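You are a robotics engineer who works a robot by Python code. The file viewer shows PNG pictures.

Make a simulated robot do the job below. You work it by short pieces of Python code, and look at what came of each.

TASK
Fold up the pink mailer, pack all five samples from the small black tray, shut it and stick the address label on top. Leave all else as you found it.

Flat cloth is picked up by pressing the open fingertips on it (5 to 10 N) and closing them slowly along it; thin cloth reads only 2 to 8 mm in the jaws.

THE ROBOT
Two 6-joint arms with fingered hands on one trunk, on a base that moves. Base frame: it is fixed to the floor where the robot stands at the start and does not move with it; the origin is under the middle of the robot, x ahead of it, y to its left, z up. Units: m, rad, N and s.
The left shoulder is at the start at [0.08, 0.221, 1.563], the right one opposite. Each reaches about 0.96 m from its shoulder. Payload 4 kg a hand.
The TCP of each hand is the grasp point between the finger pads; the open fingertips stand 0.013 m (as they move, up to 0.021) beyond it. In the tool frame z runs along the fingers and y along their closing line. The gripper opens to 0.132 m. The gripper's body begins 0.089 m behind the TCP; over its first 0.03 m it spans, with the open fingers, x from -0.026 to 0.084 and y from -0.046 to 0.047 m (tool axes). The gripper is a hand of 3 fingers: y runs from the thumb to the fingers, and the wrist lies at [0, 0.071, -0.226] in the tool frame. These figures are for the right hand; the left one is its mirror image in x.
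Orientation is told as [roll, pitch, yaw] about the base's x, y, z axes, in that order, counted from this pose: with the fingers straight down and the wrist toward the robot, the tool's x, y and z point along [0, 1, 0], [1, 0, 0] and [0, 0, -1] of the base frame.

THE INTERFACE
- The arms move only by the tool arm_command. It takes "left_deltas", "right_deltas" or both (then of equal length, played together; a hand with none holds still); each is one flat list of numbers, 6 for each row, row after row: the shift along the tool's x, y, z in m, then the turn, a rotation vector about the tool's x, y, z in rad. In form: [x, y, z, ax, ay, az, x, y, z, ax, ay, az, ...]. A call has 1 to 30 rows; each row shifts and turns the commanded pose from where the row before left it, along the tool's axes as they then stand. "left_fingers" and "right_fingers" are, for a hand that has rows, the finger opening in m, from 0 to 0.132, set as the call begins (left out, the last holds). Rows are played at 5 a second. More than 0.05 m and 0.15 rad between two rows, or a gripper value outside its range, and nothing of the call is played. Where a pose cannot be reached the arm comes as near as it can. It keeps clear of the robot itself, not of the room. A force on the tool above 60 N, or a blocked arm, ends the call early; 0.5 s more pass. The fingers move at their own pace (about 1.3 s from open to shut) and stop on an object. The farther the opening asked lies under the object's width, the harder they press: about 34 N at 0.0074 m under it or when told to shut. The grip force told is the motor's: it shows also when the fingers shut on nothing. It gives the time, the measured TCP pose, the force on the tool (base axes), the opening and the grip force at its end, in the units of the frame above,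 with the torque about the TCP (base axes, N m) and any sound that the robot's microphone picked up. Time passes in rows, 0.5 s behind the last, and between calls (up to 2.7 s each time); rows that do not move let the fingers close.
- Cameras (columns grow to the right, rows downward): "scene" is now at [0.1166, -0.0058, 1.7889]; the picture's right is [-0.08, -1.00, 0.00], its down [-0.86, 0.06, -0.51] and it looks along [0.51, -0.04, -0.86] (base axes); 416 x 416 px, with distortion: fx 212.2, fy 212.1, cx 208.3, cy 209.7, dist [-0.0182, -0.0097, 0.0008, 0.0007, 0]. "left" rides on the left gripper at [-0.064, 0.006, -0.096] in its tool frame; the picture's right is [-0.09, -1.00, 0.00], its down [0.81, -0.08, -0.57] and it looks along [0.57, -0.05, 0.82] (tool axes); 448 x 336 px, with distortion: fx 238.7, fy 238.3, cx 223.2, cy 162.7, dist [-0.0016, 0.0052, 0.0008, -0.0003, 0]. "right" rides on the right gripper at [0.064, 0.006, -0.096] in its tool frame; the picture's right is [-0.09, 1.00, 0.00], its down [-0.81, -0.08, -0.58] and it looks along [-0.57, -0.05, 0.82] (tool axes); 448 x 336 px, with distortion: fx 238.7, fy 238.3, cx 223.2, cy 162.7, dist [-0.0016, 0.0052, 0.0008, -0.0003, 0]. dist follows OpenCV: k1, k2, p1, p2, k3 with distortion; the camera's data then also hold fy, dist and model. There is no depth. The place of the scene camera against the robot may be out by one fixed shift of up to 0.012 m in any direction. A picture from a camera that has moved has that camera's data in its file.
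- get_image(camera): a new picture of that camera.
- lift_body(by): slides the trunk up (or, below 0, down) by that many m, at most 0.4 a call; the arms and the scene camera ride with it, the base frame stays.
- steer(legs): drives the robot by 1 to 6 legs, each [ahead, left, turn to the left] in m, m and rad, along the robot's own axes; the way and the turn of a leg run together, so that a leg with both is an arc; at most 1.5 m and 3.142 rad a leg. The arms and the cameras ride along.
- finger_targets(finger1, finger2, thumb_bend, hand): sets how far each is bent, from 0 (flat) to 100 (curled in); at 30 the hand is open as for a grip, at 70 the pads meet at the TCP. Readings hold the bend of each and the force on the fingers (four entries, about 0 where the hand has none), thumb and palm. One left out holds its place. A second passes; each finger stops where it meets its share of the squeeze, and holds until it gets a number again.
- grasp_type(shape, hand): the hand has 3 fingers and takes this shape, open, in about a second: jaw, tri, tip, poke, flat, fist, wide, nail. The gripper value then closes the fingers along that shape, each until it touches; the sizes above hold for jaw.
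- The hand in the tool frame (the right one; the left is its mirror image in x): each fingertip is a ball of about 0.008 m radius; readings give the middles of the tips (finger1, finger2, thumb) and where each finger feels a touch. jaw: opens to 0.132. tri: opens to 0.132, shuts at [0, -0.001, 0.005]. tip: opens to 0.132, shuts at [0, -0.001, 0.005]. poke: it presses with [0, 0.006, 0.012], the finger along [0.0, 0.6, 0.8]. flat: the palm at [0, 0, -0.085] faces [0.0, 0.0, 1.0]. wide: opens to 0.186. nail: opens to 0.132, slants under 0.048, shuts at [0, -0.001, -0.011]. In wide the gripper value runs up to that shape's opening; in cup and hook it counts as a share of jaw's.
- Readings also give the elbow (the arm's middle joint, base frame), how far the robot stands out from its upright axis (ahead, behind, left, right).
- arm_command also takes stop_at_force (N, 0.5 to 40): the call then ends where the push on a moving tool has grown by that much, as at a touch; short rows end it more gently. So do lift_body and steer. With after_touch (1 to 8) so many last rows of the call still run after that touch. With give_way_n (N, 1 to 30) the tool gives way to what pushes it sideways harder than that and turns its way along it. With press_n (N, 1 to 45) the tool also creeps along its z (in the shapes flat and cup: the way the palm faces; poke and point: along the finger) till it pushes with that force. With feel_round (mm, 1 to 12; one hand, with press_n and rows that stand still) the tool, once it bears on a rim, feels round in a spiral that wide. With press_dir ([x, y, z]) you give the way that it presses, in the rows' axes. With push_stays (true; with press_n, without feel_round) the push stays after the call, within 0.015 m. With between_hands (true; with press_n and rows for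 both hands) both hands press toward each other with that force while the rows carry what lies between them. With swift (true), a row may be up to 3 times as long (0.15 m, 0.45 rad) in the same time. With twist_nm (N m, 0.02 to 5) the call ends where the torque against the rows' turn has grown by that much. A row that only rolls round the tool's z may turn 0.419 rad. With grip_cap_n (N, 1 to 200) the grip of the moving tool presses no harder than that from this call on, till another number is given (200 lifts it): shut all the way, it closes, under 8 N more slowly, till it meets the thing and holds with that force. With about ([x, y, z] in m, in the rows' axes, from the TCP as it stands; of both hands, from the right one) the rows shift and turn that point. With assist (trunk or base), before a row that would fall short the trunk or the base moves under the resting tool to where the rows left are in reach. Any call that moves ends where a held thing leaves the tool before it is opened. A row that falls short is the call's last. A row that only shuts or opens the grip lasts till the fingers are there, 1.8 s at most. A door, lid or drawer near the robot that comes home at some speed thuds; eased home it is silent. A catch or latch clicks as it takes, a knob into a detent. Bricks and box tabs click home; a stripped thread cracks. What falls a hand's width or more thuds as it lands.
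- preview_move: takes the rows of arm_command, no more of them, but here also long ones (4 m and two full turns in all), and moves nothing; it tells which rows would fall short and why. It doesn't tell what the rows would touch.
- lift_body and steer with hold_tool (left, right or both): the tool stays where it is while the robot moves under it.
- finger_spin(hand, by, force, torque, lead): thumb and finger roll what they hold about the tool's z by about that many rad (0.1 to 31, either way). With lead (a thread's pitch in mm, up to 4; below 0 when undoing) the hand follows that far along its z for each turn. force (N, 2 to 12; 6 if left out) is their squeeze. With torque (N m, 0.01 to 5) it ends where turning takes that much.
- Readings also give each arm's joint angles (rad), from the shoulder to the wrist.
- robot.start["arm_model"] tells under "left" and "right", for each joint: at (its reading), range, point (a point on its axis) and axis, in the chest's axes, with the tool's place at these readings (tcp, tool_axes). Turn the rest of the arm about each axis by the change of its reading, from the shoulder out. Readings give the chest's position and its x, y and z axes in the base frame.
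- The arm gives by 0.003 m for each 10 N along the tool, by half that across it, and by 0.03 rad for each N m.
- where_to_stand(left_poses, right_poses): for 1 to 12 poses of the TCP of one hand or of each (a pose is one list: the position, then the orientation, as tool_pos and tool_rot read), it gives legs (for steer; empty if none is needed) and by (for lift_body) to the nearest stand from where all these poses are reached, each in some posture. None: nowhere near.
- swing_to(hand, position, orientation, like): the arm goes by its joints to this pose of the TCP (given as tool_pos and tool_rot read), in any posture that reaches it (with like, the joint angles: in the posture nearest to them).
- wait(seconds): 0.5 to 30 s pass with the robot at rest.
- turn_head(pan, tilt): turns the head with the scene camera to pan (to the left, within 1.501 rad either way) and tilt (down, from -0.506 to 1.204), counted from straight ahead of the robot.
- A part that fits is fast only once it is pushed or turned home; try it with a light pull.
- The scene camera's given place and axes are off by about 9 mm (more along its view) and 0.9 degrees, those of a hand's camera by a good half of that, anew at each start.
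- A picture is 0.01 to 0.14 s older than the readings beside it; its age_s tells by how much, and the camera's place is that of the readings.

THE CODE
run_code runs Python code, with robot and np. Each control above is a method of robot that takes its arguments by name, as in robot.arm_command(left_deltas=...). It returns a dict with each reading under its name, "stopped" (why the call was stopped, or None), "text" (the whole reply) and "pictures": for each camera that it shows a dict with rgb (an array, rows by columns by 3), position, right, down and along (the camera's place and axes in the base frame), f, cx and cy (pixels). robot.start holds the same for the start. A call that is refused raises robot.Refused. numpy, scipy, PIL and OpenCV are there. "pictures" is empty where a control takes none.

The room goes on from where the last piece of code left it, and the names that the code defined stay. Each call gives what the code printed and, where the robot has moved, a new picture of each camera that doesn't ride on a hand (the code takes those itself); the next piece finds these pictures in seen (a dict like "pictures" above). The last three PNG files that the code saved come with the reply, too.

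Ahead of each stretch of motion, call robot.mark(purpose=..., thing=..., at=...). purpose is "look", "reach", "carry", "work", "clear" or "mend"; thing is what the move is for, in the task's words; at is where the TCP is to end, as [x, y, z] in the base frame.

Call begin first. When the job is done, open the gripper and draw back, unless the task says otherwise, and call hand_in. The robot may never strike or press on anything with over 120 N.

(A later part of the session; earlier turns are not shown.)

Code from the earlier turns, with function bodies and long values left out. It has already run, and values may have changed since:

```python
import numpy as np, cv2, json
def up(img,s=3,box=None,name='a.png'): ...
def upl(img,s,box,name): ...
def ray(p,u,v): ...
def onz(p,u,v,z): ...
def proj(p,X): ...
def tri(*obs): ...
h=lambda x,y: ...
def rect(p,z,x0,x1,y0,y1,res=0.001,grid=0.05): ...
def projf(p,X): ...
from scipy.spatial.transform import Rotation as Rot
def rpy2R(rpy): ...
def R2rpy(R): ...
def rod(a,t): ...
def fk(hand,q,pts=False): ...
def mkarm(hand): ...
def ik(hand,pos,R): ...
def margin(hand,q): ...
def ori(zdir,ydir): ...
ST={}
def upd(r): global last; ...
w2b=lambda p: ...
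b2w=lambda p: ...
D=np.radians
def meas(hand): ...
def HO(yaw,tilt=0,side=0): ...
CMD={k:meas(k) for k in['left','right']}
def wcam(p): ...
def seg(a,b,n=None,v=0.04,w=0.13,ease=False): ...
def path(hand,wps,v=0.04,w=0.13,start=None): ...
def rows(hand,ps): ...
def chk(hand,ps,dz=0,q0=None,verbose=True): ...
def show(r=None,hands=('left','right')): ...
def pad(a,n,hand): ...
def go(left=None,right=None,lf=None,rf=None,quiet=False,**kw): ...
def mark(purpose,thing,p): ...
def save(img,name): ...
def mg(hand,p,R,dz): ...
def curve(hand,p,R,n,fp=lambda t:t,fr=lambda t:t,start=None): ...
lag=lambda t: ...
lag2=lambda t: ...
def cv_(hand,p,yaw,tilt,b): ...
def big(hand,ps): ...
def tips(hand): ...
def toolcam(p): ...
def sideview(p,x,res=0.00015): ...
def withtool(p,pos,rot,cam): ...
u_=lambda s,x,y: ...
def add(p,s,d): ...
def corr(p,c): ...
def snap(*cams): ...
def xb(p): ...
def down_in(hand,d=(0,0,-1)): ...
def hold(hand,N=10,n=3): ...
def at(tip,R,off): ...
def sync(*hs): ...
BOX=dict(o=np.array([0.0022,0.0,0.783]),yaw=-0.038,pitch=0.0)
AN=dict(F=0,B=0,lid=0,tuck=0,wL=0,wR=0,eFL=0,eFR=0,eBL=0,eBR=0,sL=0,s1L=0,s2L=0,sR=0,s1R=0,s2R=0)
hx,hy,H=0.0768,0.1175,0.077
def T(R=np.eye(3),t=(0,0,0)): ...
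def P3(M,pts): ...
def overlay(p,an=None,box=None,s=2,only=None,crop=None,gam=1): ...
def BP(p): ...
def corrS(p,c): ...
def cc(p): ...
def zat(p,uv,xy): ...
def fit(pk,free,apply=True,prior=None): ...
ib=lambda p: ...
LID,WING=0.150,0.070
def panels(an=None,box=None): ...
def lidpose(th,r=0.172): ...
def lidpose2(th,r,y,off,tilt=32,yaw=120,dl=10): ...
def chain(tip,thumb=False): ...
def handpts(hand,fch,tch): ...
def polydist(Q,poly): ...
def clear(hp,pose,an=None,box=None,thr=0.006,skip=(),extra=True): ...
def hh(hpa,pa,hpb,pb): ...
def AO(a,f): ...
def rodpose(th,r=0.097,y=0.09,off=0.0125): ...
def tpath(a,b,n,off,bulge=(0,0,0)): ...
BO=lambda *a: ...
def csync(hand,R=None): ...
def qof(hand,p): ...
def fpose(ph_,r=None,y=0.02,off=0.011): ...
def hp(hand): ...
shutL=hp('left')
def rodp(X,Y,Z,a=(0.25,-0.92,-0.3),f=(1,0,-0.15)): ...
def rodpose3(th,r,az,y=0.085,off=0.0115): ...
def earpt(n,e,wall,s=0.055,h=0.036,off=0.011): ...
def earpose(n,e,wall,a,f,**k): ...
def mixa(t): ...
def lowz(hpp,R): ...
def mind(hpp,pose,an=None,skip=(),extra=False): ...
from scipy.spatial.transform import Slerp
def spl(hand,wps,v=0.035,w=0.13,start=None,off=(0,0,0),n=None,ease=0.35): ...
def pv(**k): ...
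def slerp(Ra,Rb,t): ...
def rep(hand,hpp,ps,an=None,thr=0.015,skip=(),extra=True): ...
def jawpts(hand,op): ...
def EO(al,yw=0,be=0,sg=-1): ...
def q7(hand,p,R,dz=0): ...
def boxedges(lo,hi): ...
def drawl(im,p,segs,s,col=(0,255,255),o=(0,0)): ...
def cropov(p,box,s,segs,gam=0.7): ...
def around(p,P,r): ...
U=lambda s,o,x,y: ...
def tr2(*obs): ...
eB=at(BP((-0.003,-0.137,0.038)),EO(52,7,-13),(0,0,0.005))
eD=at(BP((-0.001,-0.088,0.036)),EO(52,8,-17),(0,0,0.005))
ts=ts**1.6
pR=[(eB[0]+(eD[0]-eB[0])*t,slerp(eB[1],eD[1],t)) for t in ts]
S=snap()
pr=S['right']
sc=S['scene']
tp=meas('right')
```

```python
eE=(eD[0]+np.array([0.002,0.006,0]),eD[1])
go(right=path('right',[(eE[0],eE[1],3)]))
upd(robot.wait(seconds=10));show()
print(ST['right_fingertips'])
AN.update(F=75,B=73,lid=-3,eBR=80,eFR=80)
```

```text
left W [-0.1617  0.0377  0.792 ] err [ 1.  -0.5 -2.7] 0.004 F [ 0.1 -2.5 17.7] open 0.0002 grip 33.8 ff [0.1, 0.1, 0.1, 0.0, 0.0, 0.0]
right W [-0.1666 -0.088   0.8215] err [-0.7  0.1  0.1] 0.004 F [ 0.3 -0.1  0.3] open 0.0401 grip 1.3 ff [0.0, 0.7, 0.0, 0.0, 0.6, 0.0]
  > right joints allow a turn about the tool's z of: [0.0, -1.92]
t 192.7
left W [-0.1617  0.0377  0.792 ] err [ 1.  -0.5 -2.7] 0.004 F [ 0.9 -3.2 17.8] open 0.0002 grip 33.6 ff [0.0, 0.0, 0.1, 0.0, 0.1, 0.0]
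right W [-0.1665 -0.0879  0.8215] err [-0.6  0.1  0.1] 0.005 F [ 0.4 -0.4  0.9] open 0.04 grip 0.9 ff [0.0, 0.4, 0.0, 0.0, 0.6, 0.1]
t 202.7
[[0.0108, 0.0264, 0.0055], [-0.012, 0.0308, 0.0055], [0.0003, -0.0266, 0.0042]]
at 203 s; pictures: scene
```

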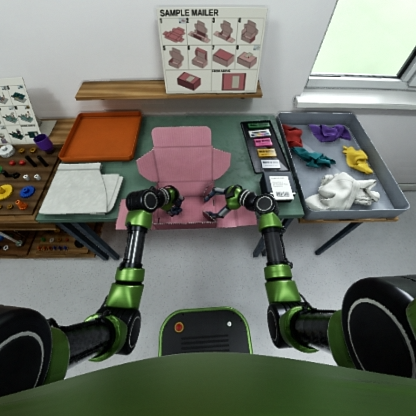

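```python
OP=0.056;TH=np.array([0,-(OP/2+0.008),0.005]);jR=jawpts('right',OP)
def flapan(psi,k='R'):
    th=min(psi,88.) if psi<80 else 80+9*(1-np.exp(-(psi-80)/9));ph_=psi-th
    return {'s'+k:th,'s1'+k:ph_/2,'s2'+k:ph_/2}
def flappt(psi,X,d=0.052,k='R',off=0.0105):
    M=panels(flapan(psi,k))['s2'+k][0];sg=1 if k=='R' else -1
    return P3(M,[(d,sg*X,-off)])[0]
print(ib(flappt(0,-0.04)),ib(flappt(90,-0.04)),ib(flappt(180,-0.04)),ib(flappt(270,-0.04)))
KZ={0:((0.42,0.87,-0.25),(-0.8,0.2,-0.56)),45:((0.42,0.87,-0.25),(-0.5,0,-0.86)),90:((0.42,0.80,-0.42),(-0.12,-0.42,-0.9)),135:((0.42,0.68,-0.60),(0,-0.66,-0.75)),
    180:((0.42,0.30,-0.85),(0,-0.94,-0.33)),225:((0.42,0.17,-0.89),(0,-0.98,-0.19)),270:((0.42,0,-0.91),(0,-1,0))}
def KR(psi,k='R',K=None):
    K=K or KZ;ks=sorted(K);m=np.array([1,1 if k=='R' else -1,1])
    Rs=[rod([0,0,1],BOX['yaw'])@ori(np.array(K[q][0])*m,np.array(K[q][1])*m) for q in ks]
    return Slerp(ks,Rot.from_matrix(Rs))(np.clip(psi,ks[0],ks[-1])).as_matrix()
KX=lambda psi:np.interp(psi,[0,20,90,180],[-0.048,-0.046,-0.028,-0.018])
for psi in range(0,256,15):
    R=KR(psi);p=at(flappt(psi,KX(psi)),R,TH);an=flapan(psi);an.update(eBR=max(80,an['sR']),eFR=max(80,an['sR']))
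    f=[ib(p[0]+R@np.array([x,OP/2+0.008,0.005])).round(3) for x in(0.012,-0.012)]
    print(psi,ib(p[0]+R@TH).round(3),*f,mg('right',*p,0),clear(jR,p,an,thr=0.012),hh(jR,p,shutL,meas('left')))
```

```text
[-0.04   -0.2555 -0.0105] [-0.04   -0.1337  0.1378] [-0.04   -0.0613  0.0942] [-0.04   -0.1004  0.0261]
0 [-0.048 -0.256 -0.01 ] [-0.1   -0.245 -0.061] [-0.11  -0.234 -0.042]  0.75( 2.0) ['s2R/thm -9'] thd-f2d 271
15 [-0.046 -0.254  0.026] [-0.091 -0.248 -0.032] [-0.105 -0.237 -0.015]  0.69( 1.9) ['s2R/thm -7'] thd-f2d 269
30 [-0.043 -0.242  0.06 ] [-0.08  -0.243 -0.003] [-0.096 -0.231  0.01 ]  0.65( 1.9) ['s2R/thm -3'] thd-thp 256
45 [-0.04  -0.223  0.09 ] [-0.067 -0.229  0.023] [-0.085 -0.217  0.033]  0.63( 1.8) ['s2R/thd -0'] thd-palm 236
60 [-0.036 -0.196  0.114] [-0.054 -0.212  0.045] [-0.073 -0.2    0.052]  0.62( 1.7) ['s2R/thd -0'] thd-palm 207
75 [-0.032 -0.163  0.131] [-0.04  -0.189  0.063] [-0.061 -0.178  0.065]  0.63( 1.6) ['s2R/thd -0'] thd-palm 175
90 [-0.028 -0.134  0.138] [-0.026 -0.169  0.074] [-0.047 -0.158  0.072]  0.62( 1.5) ['s2R/thd -0'] thd-palm 146
105 [-0.026 -0.115  0.139] [-0.021 -0.156  0.079] [-0.043 -0.147  0.075]  0.64( 1.5) ['s2R/thd -0'] thd-palm 128
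120 [-0.025 -0.1    0.136] [-0.017 -0.147  0.08 ] [-0.038 -0.138  0.075]  0.66( 1.5) ['eFR/f2d 11', 'sR/f2d 8', 's1R/f2d 9', 's2R/thd -0'] thd-palm 112
135 [-0.023 -0.087  0.13 ] [-0.012 -0.138  0.079] [-0.034 -0.13   0.072]  0.66( 1.5) ['eFR/f2d 3', 'sR/f2d 1', 's1R/f2d 3', 's2R/thd -0'] thd-palm 98
150 [-0.021 -0.075  0.12 ] [-0.01  -0.134  0.079] [-0.032 -0.128  0.071]  0.62( 1.6) ['eFR/f2d 1', 'sR/f2d -1', 's1R/f2d 2', 's2R/thd -0'] thd-palm 86
165 [-0.02  -0.067  0.108] [-0.009 -0.132  0.077] [-0.031 -0.127  0.068]  0.57( 1.6) ['eFR/f2d -0', 'sR/f2d -2', 's1R/f1d 3', 's2R/thd -0'] thd-palm 78
180 [-0.018 -0.061  0.094] [-0.007 -0.131  0.075] [-0.029 -0.127  0.065]  0.54( 1.7) ['eFR/f2d 0', 'sR/f2d -2', 's1R/f1d 3', 's2R/thd -0'] thm-palm 70
195 [-0.018 -0.06   0.08 ] [-0.007 -0.13   0.064] [-0.029 -0.127  0.054]  0.56( 1.7) ['eFR/f2d 0', 'sR/f2d -2', 's1R/f1d 9', 's2R/thd -0'] thm-palm 69
210 [-0.018 -0.062  0.065] [-0.007 -0.133  0.053] [-0.029 -0.13   0.043]  0.58( 1.7) ['eFR/f2d 3', 'sR/f2d 2', 's2R/thd -0'] thm-palm 74
225 [-0.018 -0.067  0.052] [-0.007 -0.139  0.043] [-0.029 -0.137  0.033]  0.60( 1.7) ['eFR/f2d 10', 'sR/f2d 9', 's2R/thd -0'] thp-palm 80
240 [-0.018 -0.076  0.04 ] [-0.007 -0.148  0.036] [-0.029 -0.147  0.026]  0.60( 1.7) ['s2R/thd -0'] thm-thp 86
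255 [-0.018 -0.087  0.032] [-0.007 -0.16   0.032] [-0.029 -0.159  0.022]  0.61( 1.7) ['s2R/thd 0'] thm-thp 95
at 203 s; pictures: none, as the robot has not moved
```

```python
OP=0.062;TH=np.array([0,-(OP/2+0.008),0.005]);jR=jawpts('right',OP)
c=CMD['right'];K0=KR(0)
print(np.degrees(Rot.from_matrix(c[1].T@K0).magnitude()))
r1=(BP((-0.006,-0.148,0.052)),slerp(c[1],K0,0.08))
r2=at(BP((-0.028,-0.225,0.062)),slerp(c[1],K0,0.45),TH)
r3=at(BP((-0.056,-0.305,0.022)),slerp(c[1],K0,0.9),TH)
r4=at(BP((-0.054,-0.312,-0.022)),K0,TH)
r5=at(BP((-0.050,-0.280,-0.029)),K0,TH)
pR=spl('right',[r1,r2,r3,r4,r5],v=0.028,w=0.1,off=TH)
print(len(pR));rep('right',jR,pR,thr=0.02);print(pv(right=pR))
```

```text
29.05017933023588
15
0 [ 0.    -0.102  0.044] ['base/f1d 12', 'eFR/f2m -9', 'eBR/thm -9', 'sR/f1d 13', 'table/f1d 16']
1 [-0.002 -0.121  0.049] ['base/f1d 18', 'eFR/f2d -8', 'eBR/thm -9', 'sR/f1d 16']
2 [-0.005 -0.141  0.052] ['eFR/f2d 0', 'eBR/thd -5', 'sR/f1d 19']
3 [-0.01  -0.161  0.051] ['eFR/f2d 20', 'eBR/thd 15', 'sR/f1d 18']
4 [-0.024 -0.18   0.05 ] ['sR/f1d 16', 's1R/f1d 18']
5 [-0.042 -0.199  0.049] ['sR/f1d 15', 's1R/f1d 14', 's2R/f1d 14']
6 [-0.059 -0.219  0.048] ['s2R/f1d 18']
11 [-0.089 -0.306 -0.021] ['s2R/thd 20']
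14 [-0.083 -0.276 -0.05 ] ['s2R/thd 15', 'table/thd 20']
right n 15 min margin 0.19 at 0 max step 0.13 q end [ 0.69 -0.1   0.    1.21  1.89 -1.34  1.96]
{'right': 'ok'}
at 203 s; pictures: scene
```

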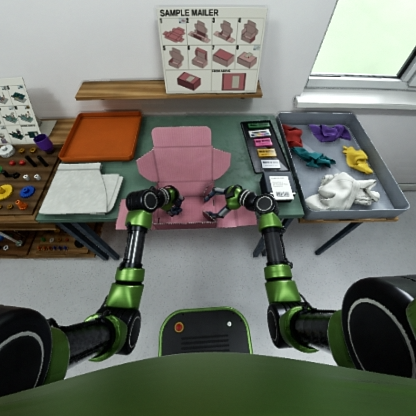

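```python
mark('reach','right side flap of the pink mailer',r5[0])
go(right=pR,rf=OP)
print(ST['right_fingertips'])
S=snap()
save(overlay(S['scene'],s=5,crop=(100,95,310,300)),'a.png')
save(overlay(S['right'],s=2),'b.png')
save(overlay(S['left'],s=2,gam=0.6),'c.png')
```

```text
left W [-0.1617  0.0377  0.792 ] err [ 1.  -0.5 -2.7] 0.004 F [ 0.9 -1.8 18. ] open 0.0002 grip 33.6 ff [0.0, 0.0, 0.0, 0.1, 0.0, 0.0]
right W [-0.2525 -0.2766  0.7324] err [-1.6  0.6 -0.2] 0.008 F [ 0.7 -0.4  0.1] open 0.0608 grip 0.1 ff [0.0, 0.0, 0.0, 0.1, 0.0, 0.0]
  > right joints allow a turn about the tool's z of: [0.698, -0.873]
t 206.1
[[0.0123, 0.038, 0.0048], [-0.0124, 0.039, 0.0049], [-0.0004, -0.0389, 0.0046]]
at 206 s; pictures: scene, a.png, b.png, c.png
```

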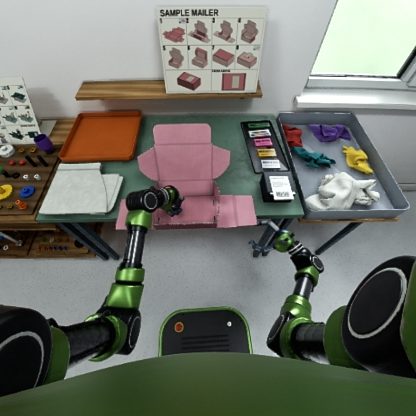

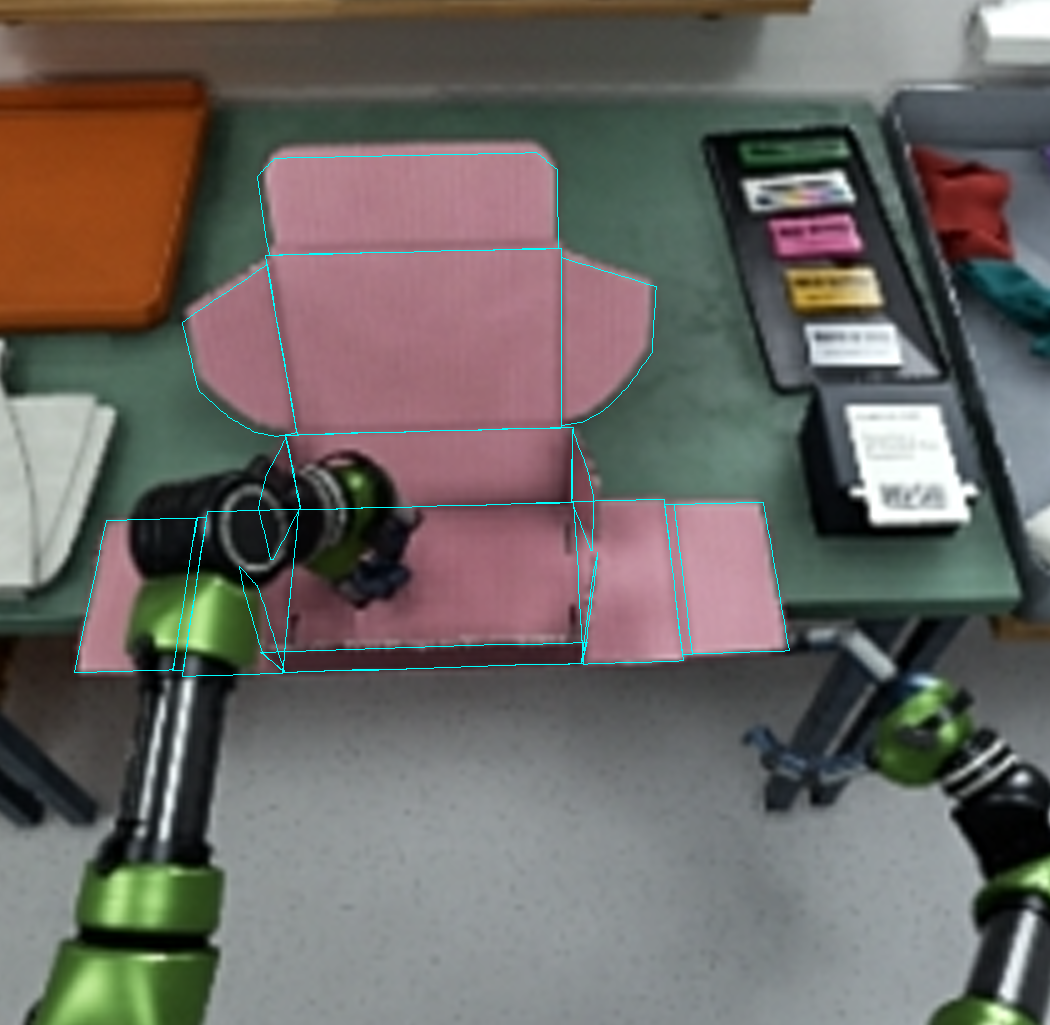

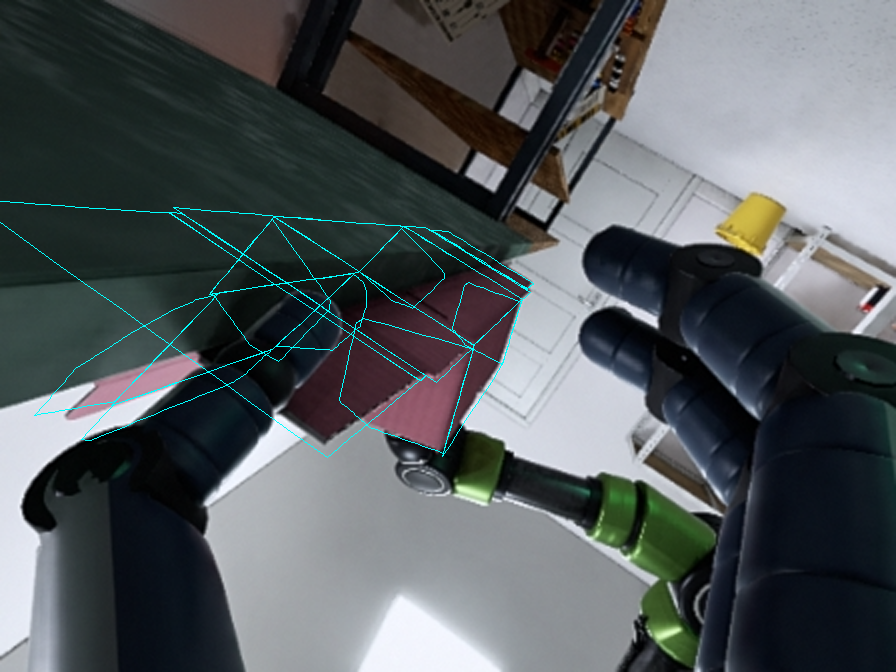

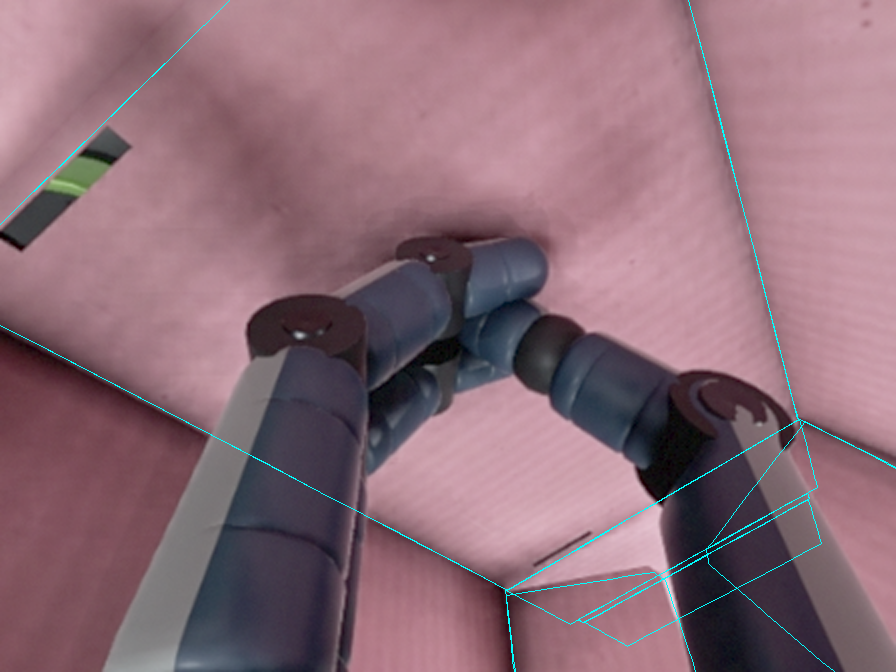

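```python
AN.update(B=71.5,eBR=77,eFR=82,F=76)
def fpose(psi,dz=0,k='R',K=None):
    R=KR(psi,k,K);return at(flappt(psi,KX(psi),k=k)+[0,0,dz],R,TH)
pR=[at(BP((-0.049,-0.268,-0.027)),K0,TH),at(BP((-0.048,-0.259,-0.022)),K0,TH),fpose(0)]+[fpose(p) for p in(5,11,18,26,34,42,50,58,66,73,79,84,88,90)]
chk('right',pR);print(pv(right=pR))
mark('work','right side flap of the pink mailer',pR[-1][0])
go(right=pR)
print(ST['right_fingertips'])
S=snap();AN.update(flapan(90));AN.update(eBR=88,eFR=88)
save(overlay(S['scene'],s=5,crop=(100,95,310,300)),'a.png')
save(overlay(S['right'],s=2),'b.png')
```

```text
right n 17 min margin 0.62 at 16 max step 0.06 q end [ 0.29 -0.12  0.    1.75  1.83 -1.39  1.5 ]
{'right': 'ok'}
left W [-0.1617  0.0378  0.7919] err [ 1.  -0.4 -2.8] 0.004 F [ 0.8 -2.3 17. ] open 0.0002 grip 33.8 ff [0.1, 0.0, 0.1, 0.0, 0.0, 0.0]
right W [-0.2021 -0.1568  0.8869] err [-0.4 -1.3 -0.3] 0.006 F [ 0.4 -0.8  1.3] open 0.0626 grip 0.1 ff [0.0, 0.1, 0.0, 0.1, 0.9, 0.0]
  > right joints allow a turn about the tool's z of: [1.222, -1.047]
t 210.0
[[0.0123, 0.038, 0.0048], [-0.0124, 0.039, 0.0049], [-0.0003, -0.0404, 0.0041]]
at 210 s; pictures: scene, a.png, b.png
```

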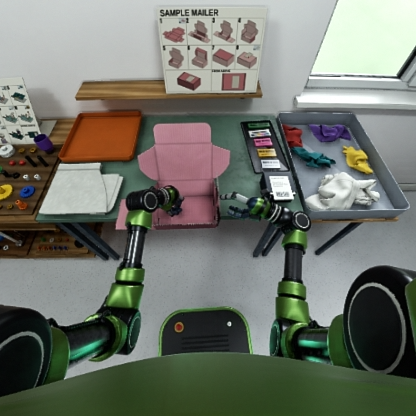

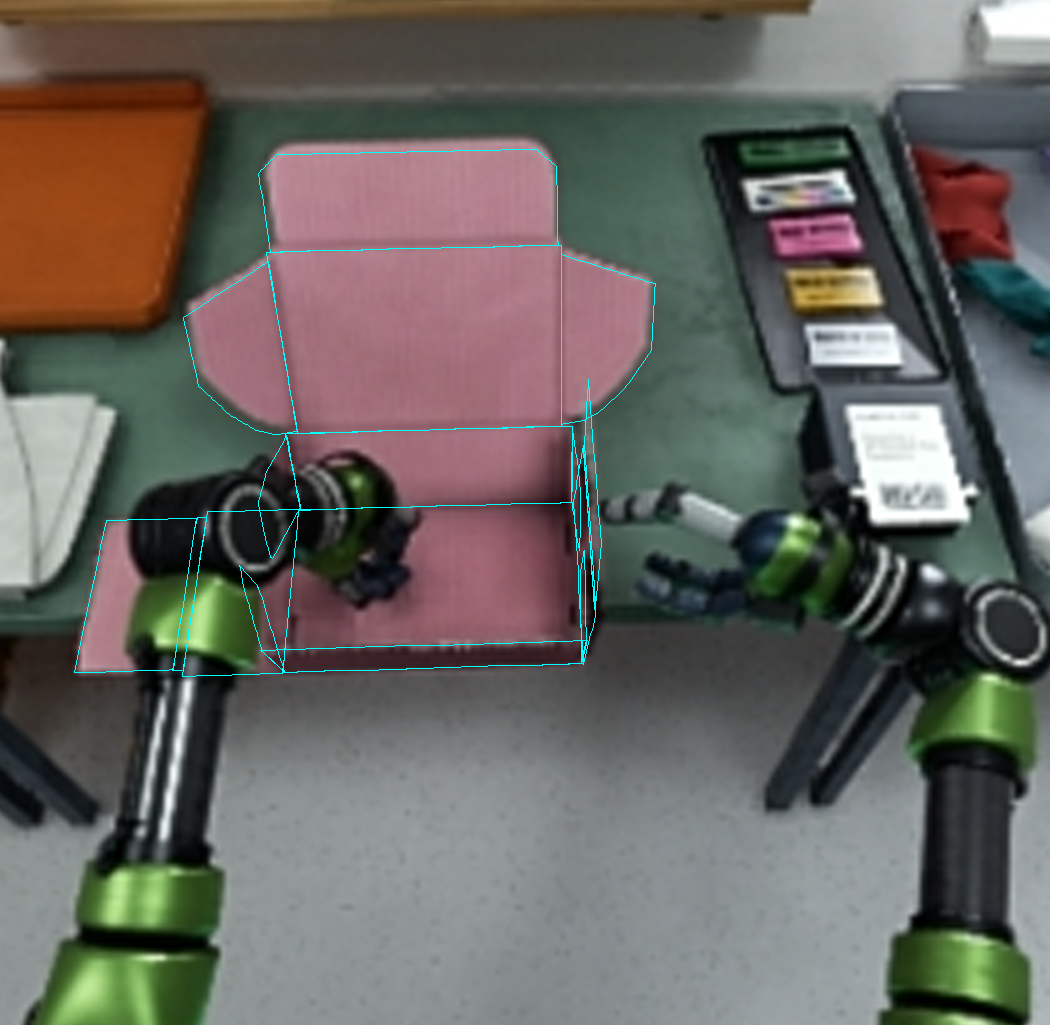

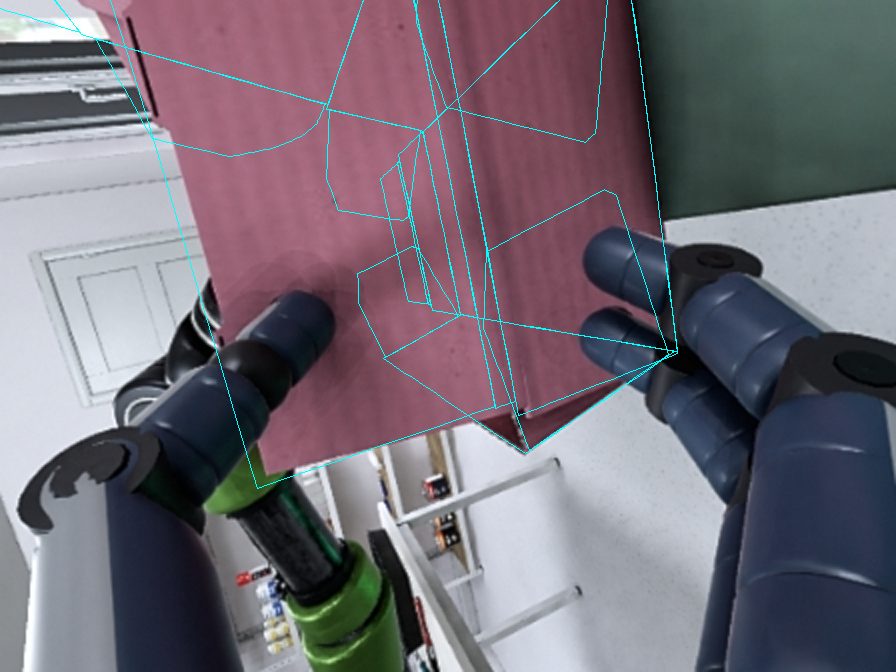

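```python
from scipy.optimize import brentq
def TR(tau,k='R',zx=0.42,yx=0.0):
    m=1 if k=='R' else -1;c=np.sqrt(1-zx*zx)
    return rod([0,0,1],BOX['yaw'])@ori(np.array([zx,m*c*np.sin(D(tau)),-c*np.cos(D(tau))]),np.array([yx,-m*np.cos(D(tau)),-np.sin(D(tau))]))
def fY(p,k='R',op=None):
    op=OP if op is None else op;m=1 if k=='R' else -1
    return max(m*ib(p[0]+p[1]@np.array([x,op/2+0.008,0.005]))[1] for x in(0.012,-0.012))
def rollpose(psi,k='R',Yf=-0.130,d=0.050,tmax=58,X=None,zx=0.42):
    t=flappt(psi,KX(psi) if X is None else X,d=d,k=k);g=lambda tau:fY(at(t,TR(tau,k,zx),TH),k)-Yf
    tau=tmax if g(tmax)<0 else (0 if g(0)>0 else brentq(g,0,tmax))
    return at(t,TR(tau,k,zx),TH),tau
pR=[]
for psi in(95,102,110,119,128,137,146,155,164,173,182,191,200,208):
    p,tau=rollpose(psi,tmax=np.interp(psi,[90,120],[63,58]))
    if psi<120:p=at(p[0]+p[1]@TH,slerp(KR(90),p[1],(psi-90)/30),TH)
    an=flapan(psi)
    f=[ib(p[0]+p[1]@np.array([x,OP/2+0.008,0.005])).round(3) for x in(0.012,-0.012)]
    print(psi,round(tau),ib(p[0]+p[1]@TH).round(3),*f,clear(jR,p,an,thr=0.012));pR.append(p)
chk('right',pR);print(pv(right=pR))
```

```text
95 62 [-0.027 -0.127  0.137] [-0.024 -0.165  0.068] [-0.046 -0.155  0.065] ['s2R/thd -0']
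102 61 [-0.027 -0.119  0.137] [-0.021 -0.158  0.069] [-0.043 -0.149  0.066] ['s2R/thd -0']
110 60 [-0.026 -0.111  0.136] [-0.018 -0.152  0.07 ] [-0.04  -0.143  0.066] ['s2R/thd -0']
119 58 [-0.025 -0.102  0.135] [-0.014 -0.147  0.071] [-0.036 -0.139  0.066] ['eFR/f2d 10', 'sR/f2d 9', 's2R/thd -0']
128 58 [-0.024 -0.094  0.131] [-0.013 -0.139  0.068] [-0.035 -0.131  0.063] ['eFR/f2d 3', 'sR/f2d 2', 's1R/f2d 10', 's2R/thd -0']
137 52 [-0.023 -0.086  0.127] [-0.012 -0.138  0.068] [-0.034 -0.13   0.062] ['eFR/f2d 2', 'sR/f2d 1', 's1R/f2d 10', 's2R/thd -0']
146 46 [-0.022 -0.08   0.122] [-0.011 -0.137  0.069] [-0.033 -0.13   0.062] ['eFR/f2d 2', 'sR/f2d 1', 's1R/f2d 10', 's2R/thd -0']
155 40 [-0.021 -0.074  0.115] [-0.01  -0.137  0.069] [-0.032 -0.13   0.061] ['eFR/f2d 2', 'sR/f2d 1', 's1R/f1d 10', 's2R/thd -0']
164 35 [-0.02  -0.069  0.108] [-0.009 -0.136  0.068] [-0.031 -0.13   0.06 ] ['eFR/f2d 2', 'sR/f2d 1', 's1R/f1d 10', 's2R/thd -0']
173 30 [-0.019 -0.065  0.101] [-0.008 -0.135  0.065] [-0.03  -0.13   0.057] ['eFR/f2d 2', 'sR/f2d 1', 's1R/f1d 11', 's2R/thd -0']
182 27 [-0.018 -0.063  0.092] [-0.007 -0.135  0.061] [-0.029 -0.13   0.052] ['eFR/f2d 2', 'sR/f2d 1', 's2R/thd -0']
191 25 [-0.018 -0.062  0.084] [-0.007 -0.134  0.055] [-0.029 -0.13   0.046] ['eFR/f2d 2', 'sR/f2d 1', 's2R/thd -0']
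200 26 [-0.018 -0.062  0.075] [-0.007 -0.134  0.046] [-0.029 -0.13   0.037] ['eFR/f2d 2', 'sR/f2d 1', 's2R/thd -0']
208 27 [-0.018 -0.063  0.068] [-0.007 -0.135  0.037] [-0.029 -0.13   0.028] ['eFR/f2d 2', 'sR/f2d 1', 's2R/thd -0']
right n 14 min margin 0.60 at 10 max step 0.12 q end [-0.03 -0.08  0.    1.9   1.13 -1.28  1.55]
{'right': 'ok'}
at 210 s; pictures: scene
```

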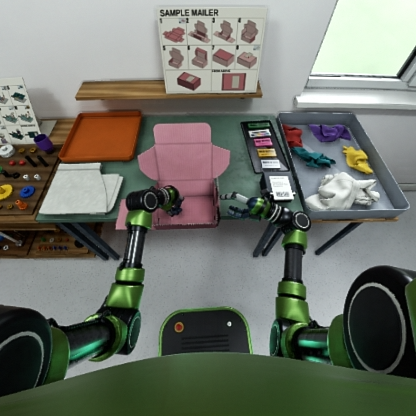

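```python
pR=pR[:13]
mark('work','right inner wall of the pink mailer',pR[-1][0])
go(right=pR)
print(ST['right_fingertips'])
S=snap();AN.update(flapan(200))
save(overlay(S['scene'],s=5,crop=(100,95,310,300)),'a.png')
save(overlay(S['right'],s=2),'b.png')
save(overlay(S['left'],s=2,gam=0.6),'c.png')
```

```text
left W [-0.1618  0.0378  0.7919] err [ 0.8 -0.4 -2.8] 0.004 F [ 3.  -1.9 18.8] open 0.0002 grip 34.1 ff [0.0, 0.0, 0.1, 0.1, 47.4, 0.1]
right W [-0.1883 -0.1004  0.8572] err [-1.6  0.4 12. ] 0.044 F [-1.7 -3.2 23.3] open 0.0666 grip 0.0 ff [0.0, 0.0, 0.0, 0.0, 23.6, 0.0]
  > right joints allow a turn about the tool's z of: [1.047, -1.222]
t 213.3
[[0.0123, 0.038, 0.0048], [-0.0124, 0.039, 0.0049], [0.0002, -0.0465, 0.0037]]
at 213 s; pictures: scene, a.png, b.png, c.png
```

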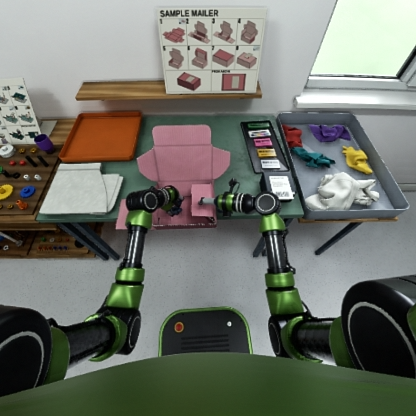

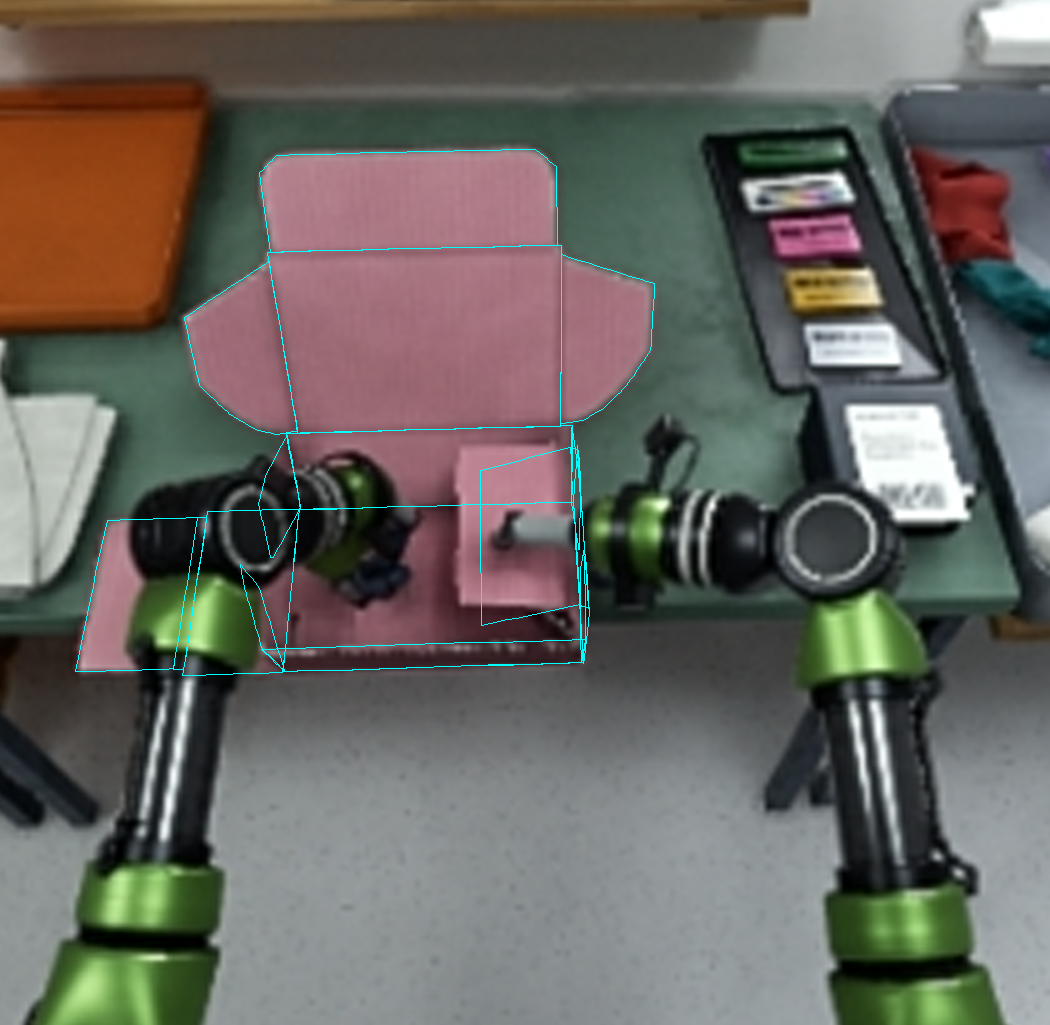

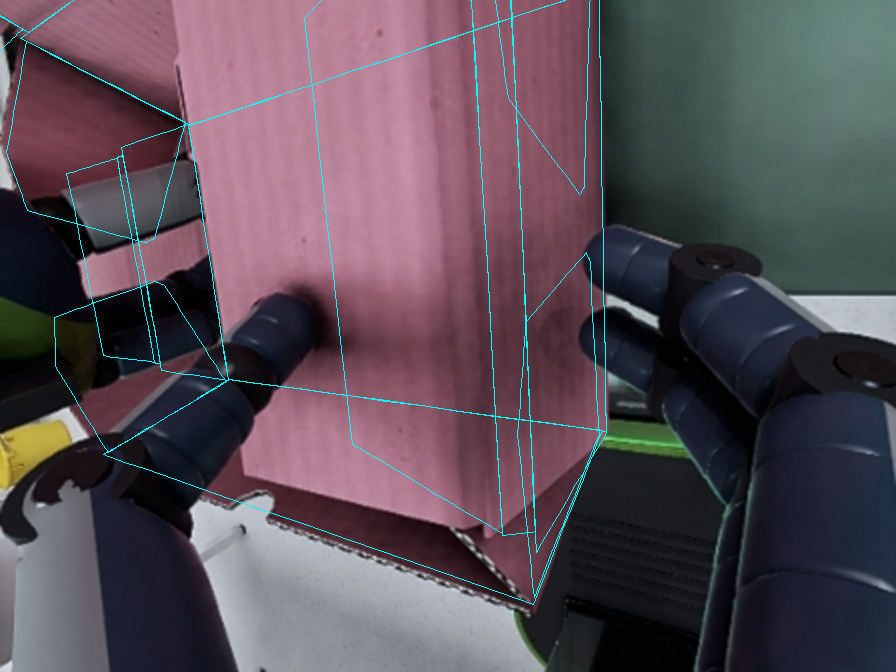

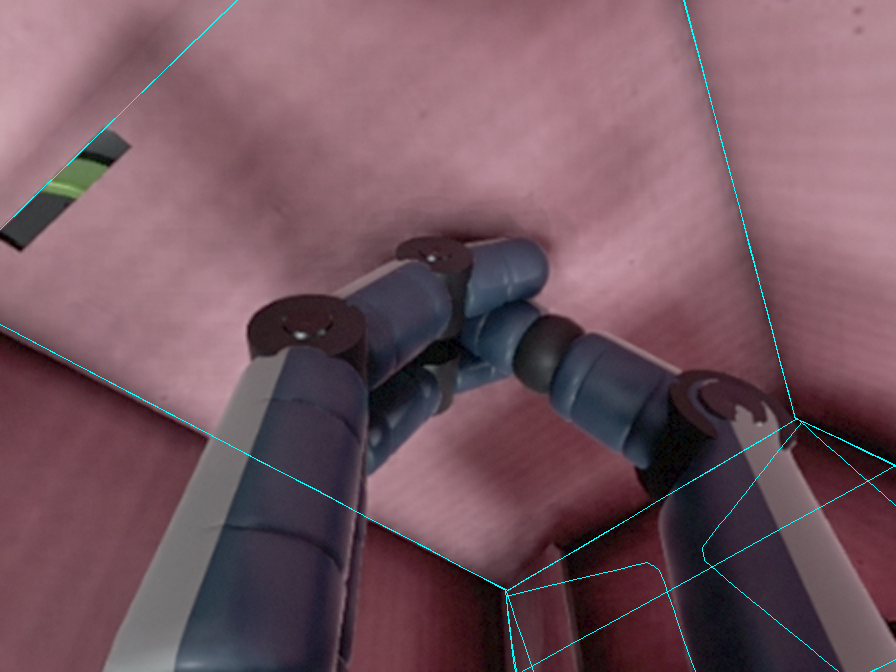

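```python
pr=S['right'];sc=S['scene']
g=lambda im,ga=0.6:np.clip(255*(im/255.)**ga,0,255).astype(np.uint8)
upl(g(pr['rgb']),5,(90,180,320,320),'a.png')
upl(g(sc['rgb'],0.8),14,(180,170,235,235),'b.png')
upl(g(S['left']['rgb'],0.5),5,(170,220,350,336),'c.png')
```

```text
at 213 s; pictures: a.png, b.png, c.png
```

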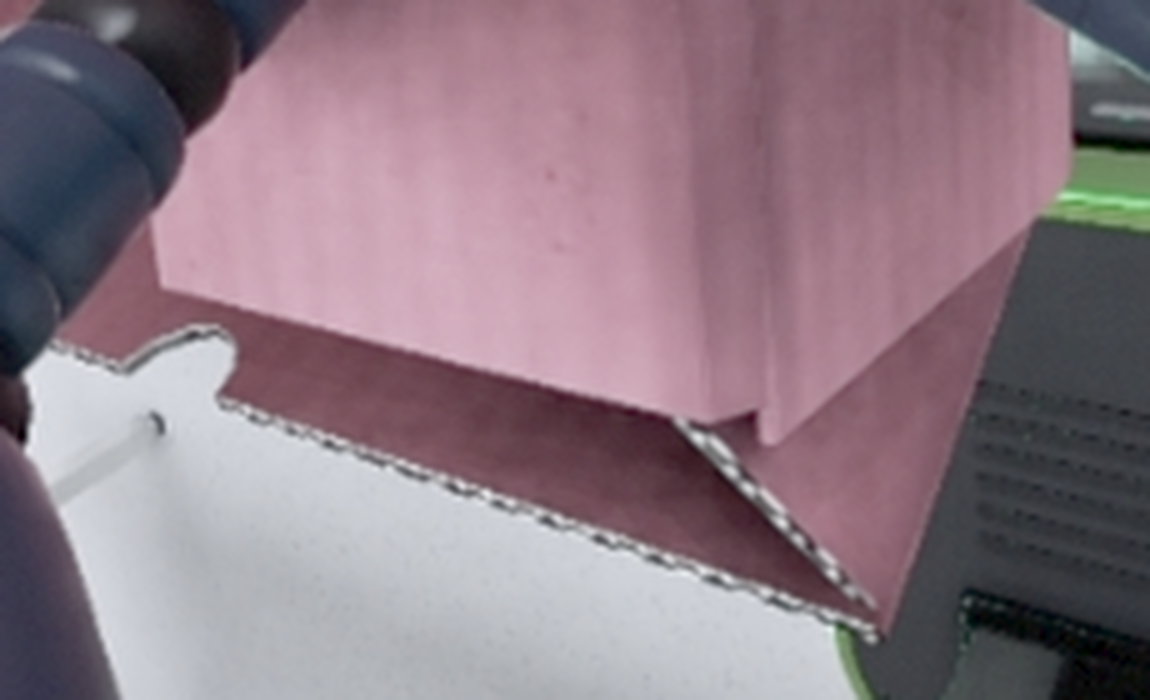

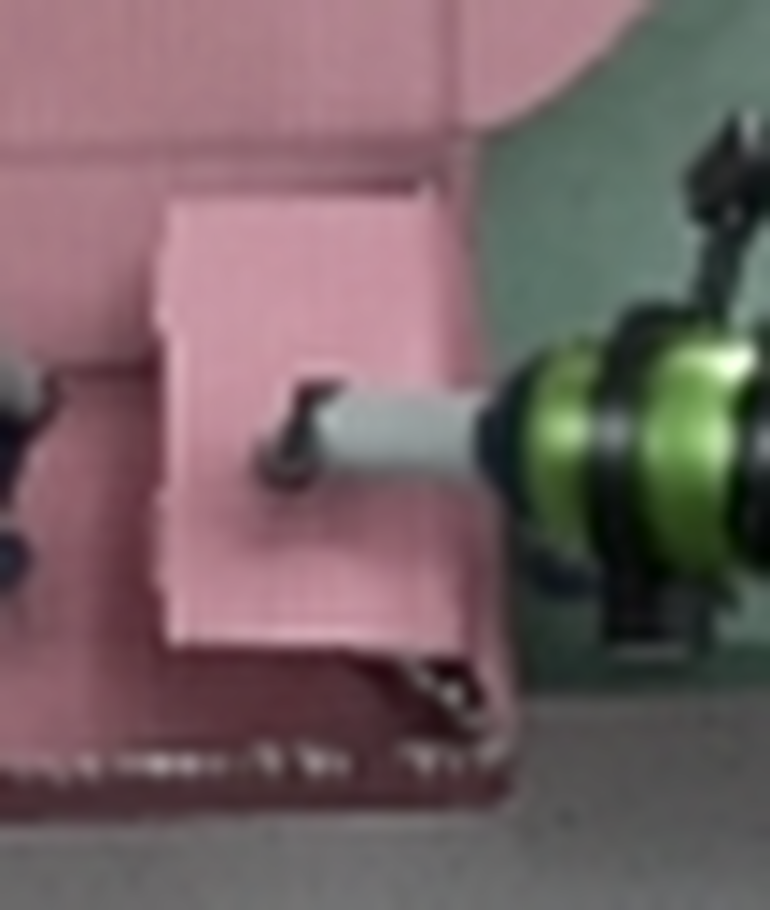

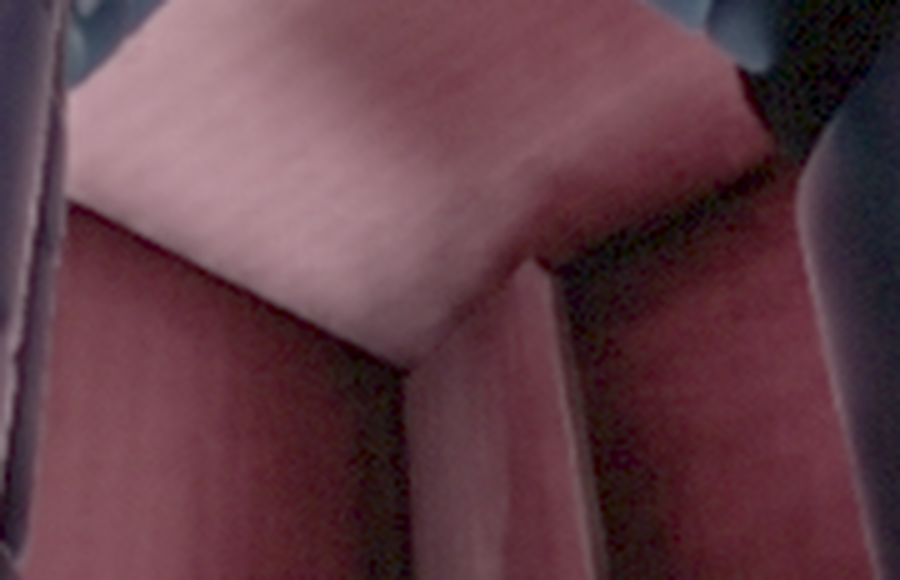

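```python
pl=S['left'];AN.update(sR=97,s1R=40,s2R=45,eFR=125,F=72)
fit([(pr,5,'sR',(0.078,-0.0775,-0.002),(772,440),(90,180)),(pr,5,'s2R',(0,-0.0715,-0.002),(708,425),(90,180)),(pr,5,'s2R',(0.076,-0.0715,-0.002),(163,288),(90,180)),
     (pr,5,'F',(H,0.116,-0.001),(882,638),(90,180)),(pl,5,'eFR',(0.071,-0.004),(532,258),(170,220)),(pr,5,'base',(-hx,-hy-0.002),(1068,180),(90,180)),
     (sc,14,'s2R',(0.076,-0.0715,-0.002),(168,643),(180,170)),(sc,14,'s2R',(0.076,0.0715,-0.002),(168,203),(180,170)),(sc,14,'F',(H,0.116),(505,755),(180,170))],['sR','s1R','s2R','F','eFR'])
save(overlay(S['scene'],s=10,crop=(160,150,260,240)),'a.png')
save(overlay(S['right'],s=2),'b.png')
Pn=panels()
for n in('eFR','sR','s2R'):print(n,[ib(x).round(3) for x in P3(*Pn[n])])
tp=meas('right');print([ib(tp[0]+tp[1]@np.array(t)).round(3) for t in ST['right_fingertips']])
print(ST['right_touch'])
```

```text
{'sR': 100.2, 's1R': -0.9, 's2R': 77.7, 'F': 73.6, 'eFR': 136.7} res [ 0.1  0.1 -2.2  1.1  1.   2.1  1.2 -0.1  0.  -0.2  2.2  0.   0.  -0.4
  0.2 -0.7  1.3 -0.2]
eFR [array([-0.078, -0.116,  0.003]), array([-0.032, -0.065,  0.016]), array([-0.031, -0.062,  0.021]), array([-0.046, -0.062,  0.072]), array([-0.064, -0.079,  0.079]), array([-0.098, -0.115,  0.072])]
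sR [array([-0.078, -0.118,  0.   ]), array([-0.078, -0.104,  0.077]), array([ 0.078, -0.104,  0.077]), array([ 0.078, -0.118,  0.   ])]
s2R [array([-0.072, -0.102,  0.085]), array([-0.072, -0.025,  0.089]), array([ 0.072, -0.025,  0.089]), array([ 0.072, -0.102,  0.085])]
[array([-0.008, -0.132,  0.058]), array([-0.03 , -0.129,  0.048]), array([-0.021, -0.056,  0.094])]
[None, None, [-0.005, -0.0498, 0.0125]]
at 213 s; pictures: a.png, b.png
```

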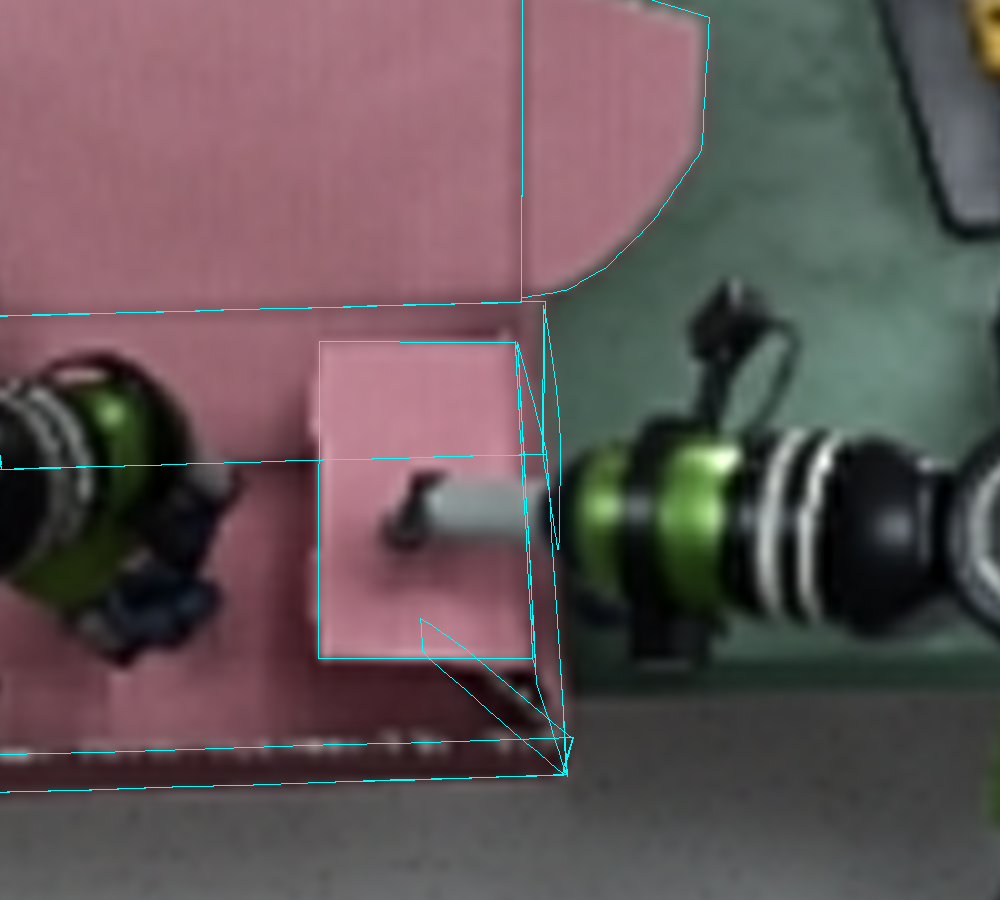

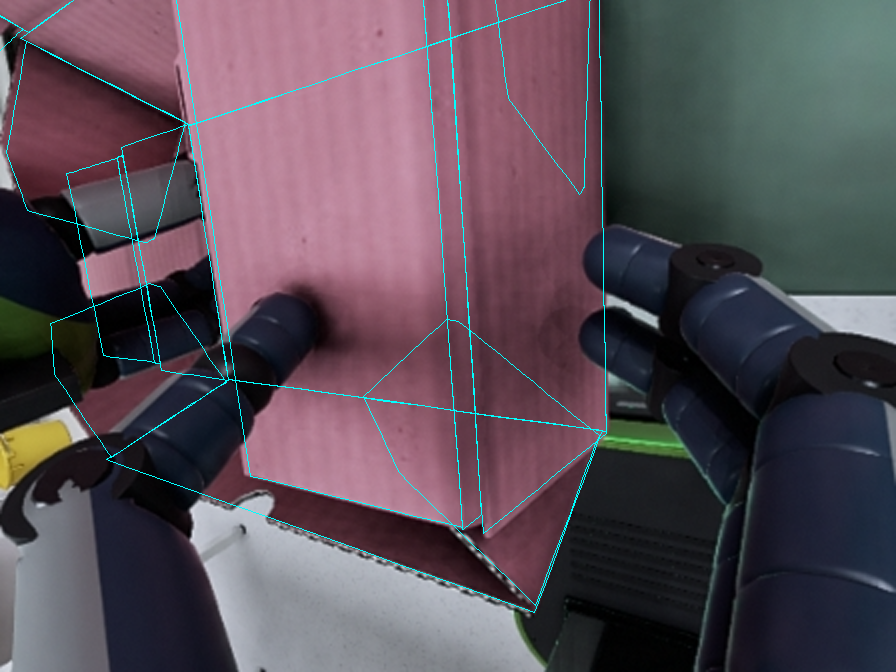

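```python
def pinchpose(tY,tz,op,Yf=-0.131,X=-0.02,k='R',zx=0.42,tmax=58):
    m=1 if k=='R' else -1;th=np.array([0,-(op/2+0.008),0.005]);t=BP((X,m*tY,tz));g_=lambda tau:fY(at(t,TR(tau,k,zx),th),k,op)-Yf
    tau=tmax if g_(tmax)<0 else (0 if g_(0)>0 else brentq(g_,0,tmax))
    return at(t,TR(tau,k,zx),th),tau
c=CMD['right'];m1,tau=pinchpose(-0.074,0.098,0.052);print(tau,ib(m1[0]),ib(c[0]))
u1=(c[0]+[0,0,0.019],c[1])
pR=path('right',[(u1[0],u1[1],2),(m1[0],m1[1],4)])
mark('mend','right inner wall of the pink mailer',m1[0])
go(right=pR,rf=0.052)
tp=meas('right');print([ib(tp[0]+tp[1]@np.array(t)).round(3) for t in ST['right_fingertips']])
S=snap();AN.update(sR=88,s1R=40,s2R=48,eFR=90)
save(overlay(S['scene'],s=10,crop=(160,150,260,240)),'a.png')
save(overlay(S['right'],s=2),'b.png')
save(overlay(S['left'],s=2,gam=0.6),'c.png')
```

```text
29.047032783590517 [-0.0221 -0.1059  0.0855] [-0.0201 -0.0989  0.0627]
left W [-0.1615  0.0376  0.7918] err [ 1.2 -0.6 -2.9] 0.003 F [ 2.  -1.  19.8] open 0.0002 grip 34.2 ff [0.0, 0.0, 0.1, 0.0, 0.0, 0.0]
right W [-0.19   -0.1094  0.8679] err [-1.3 -1.6 -0.1] 0.006 F [ 1.  -1.6  1.4] open 0.0511 grip 0.0 ff [0.0, 0.0, 0.1, 0.1, 1.7, 0.0]
  > right joints allow a turn about the tool's z of: [1.047, -1.047]
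t 215.1
[array([-0.011, -0.137,  0.07 ]), array([-0.032, -0.133,  0.06 ]), array([-0.022, -0.076,  0.099])]
at 215 s; pictures: scene, a.png, b.png, c.png
```

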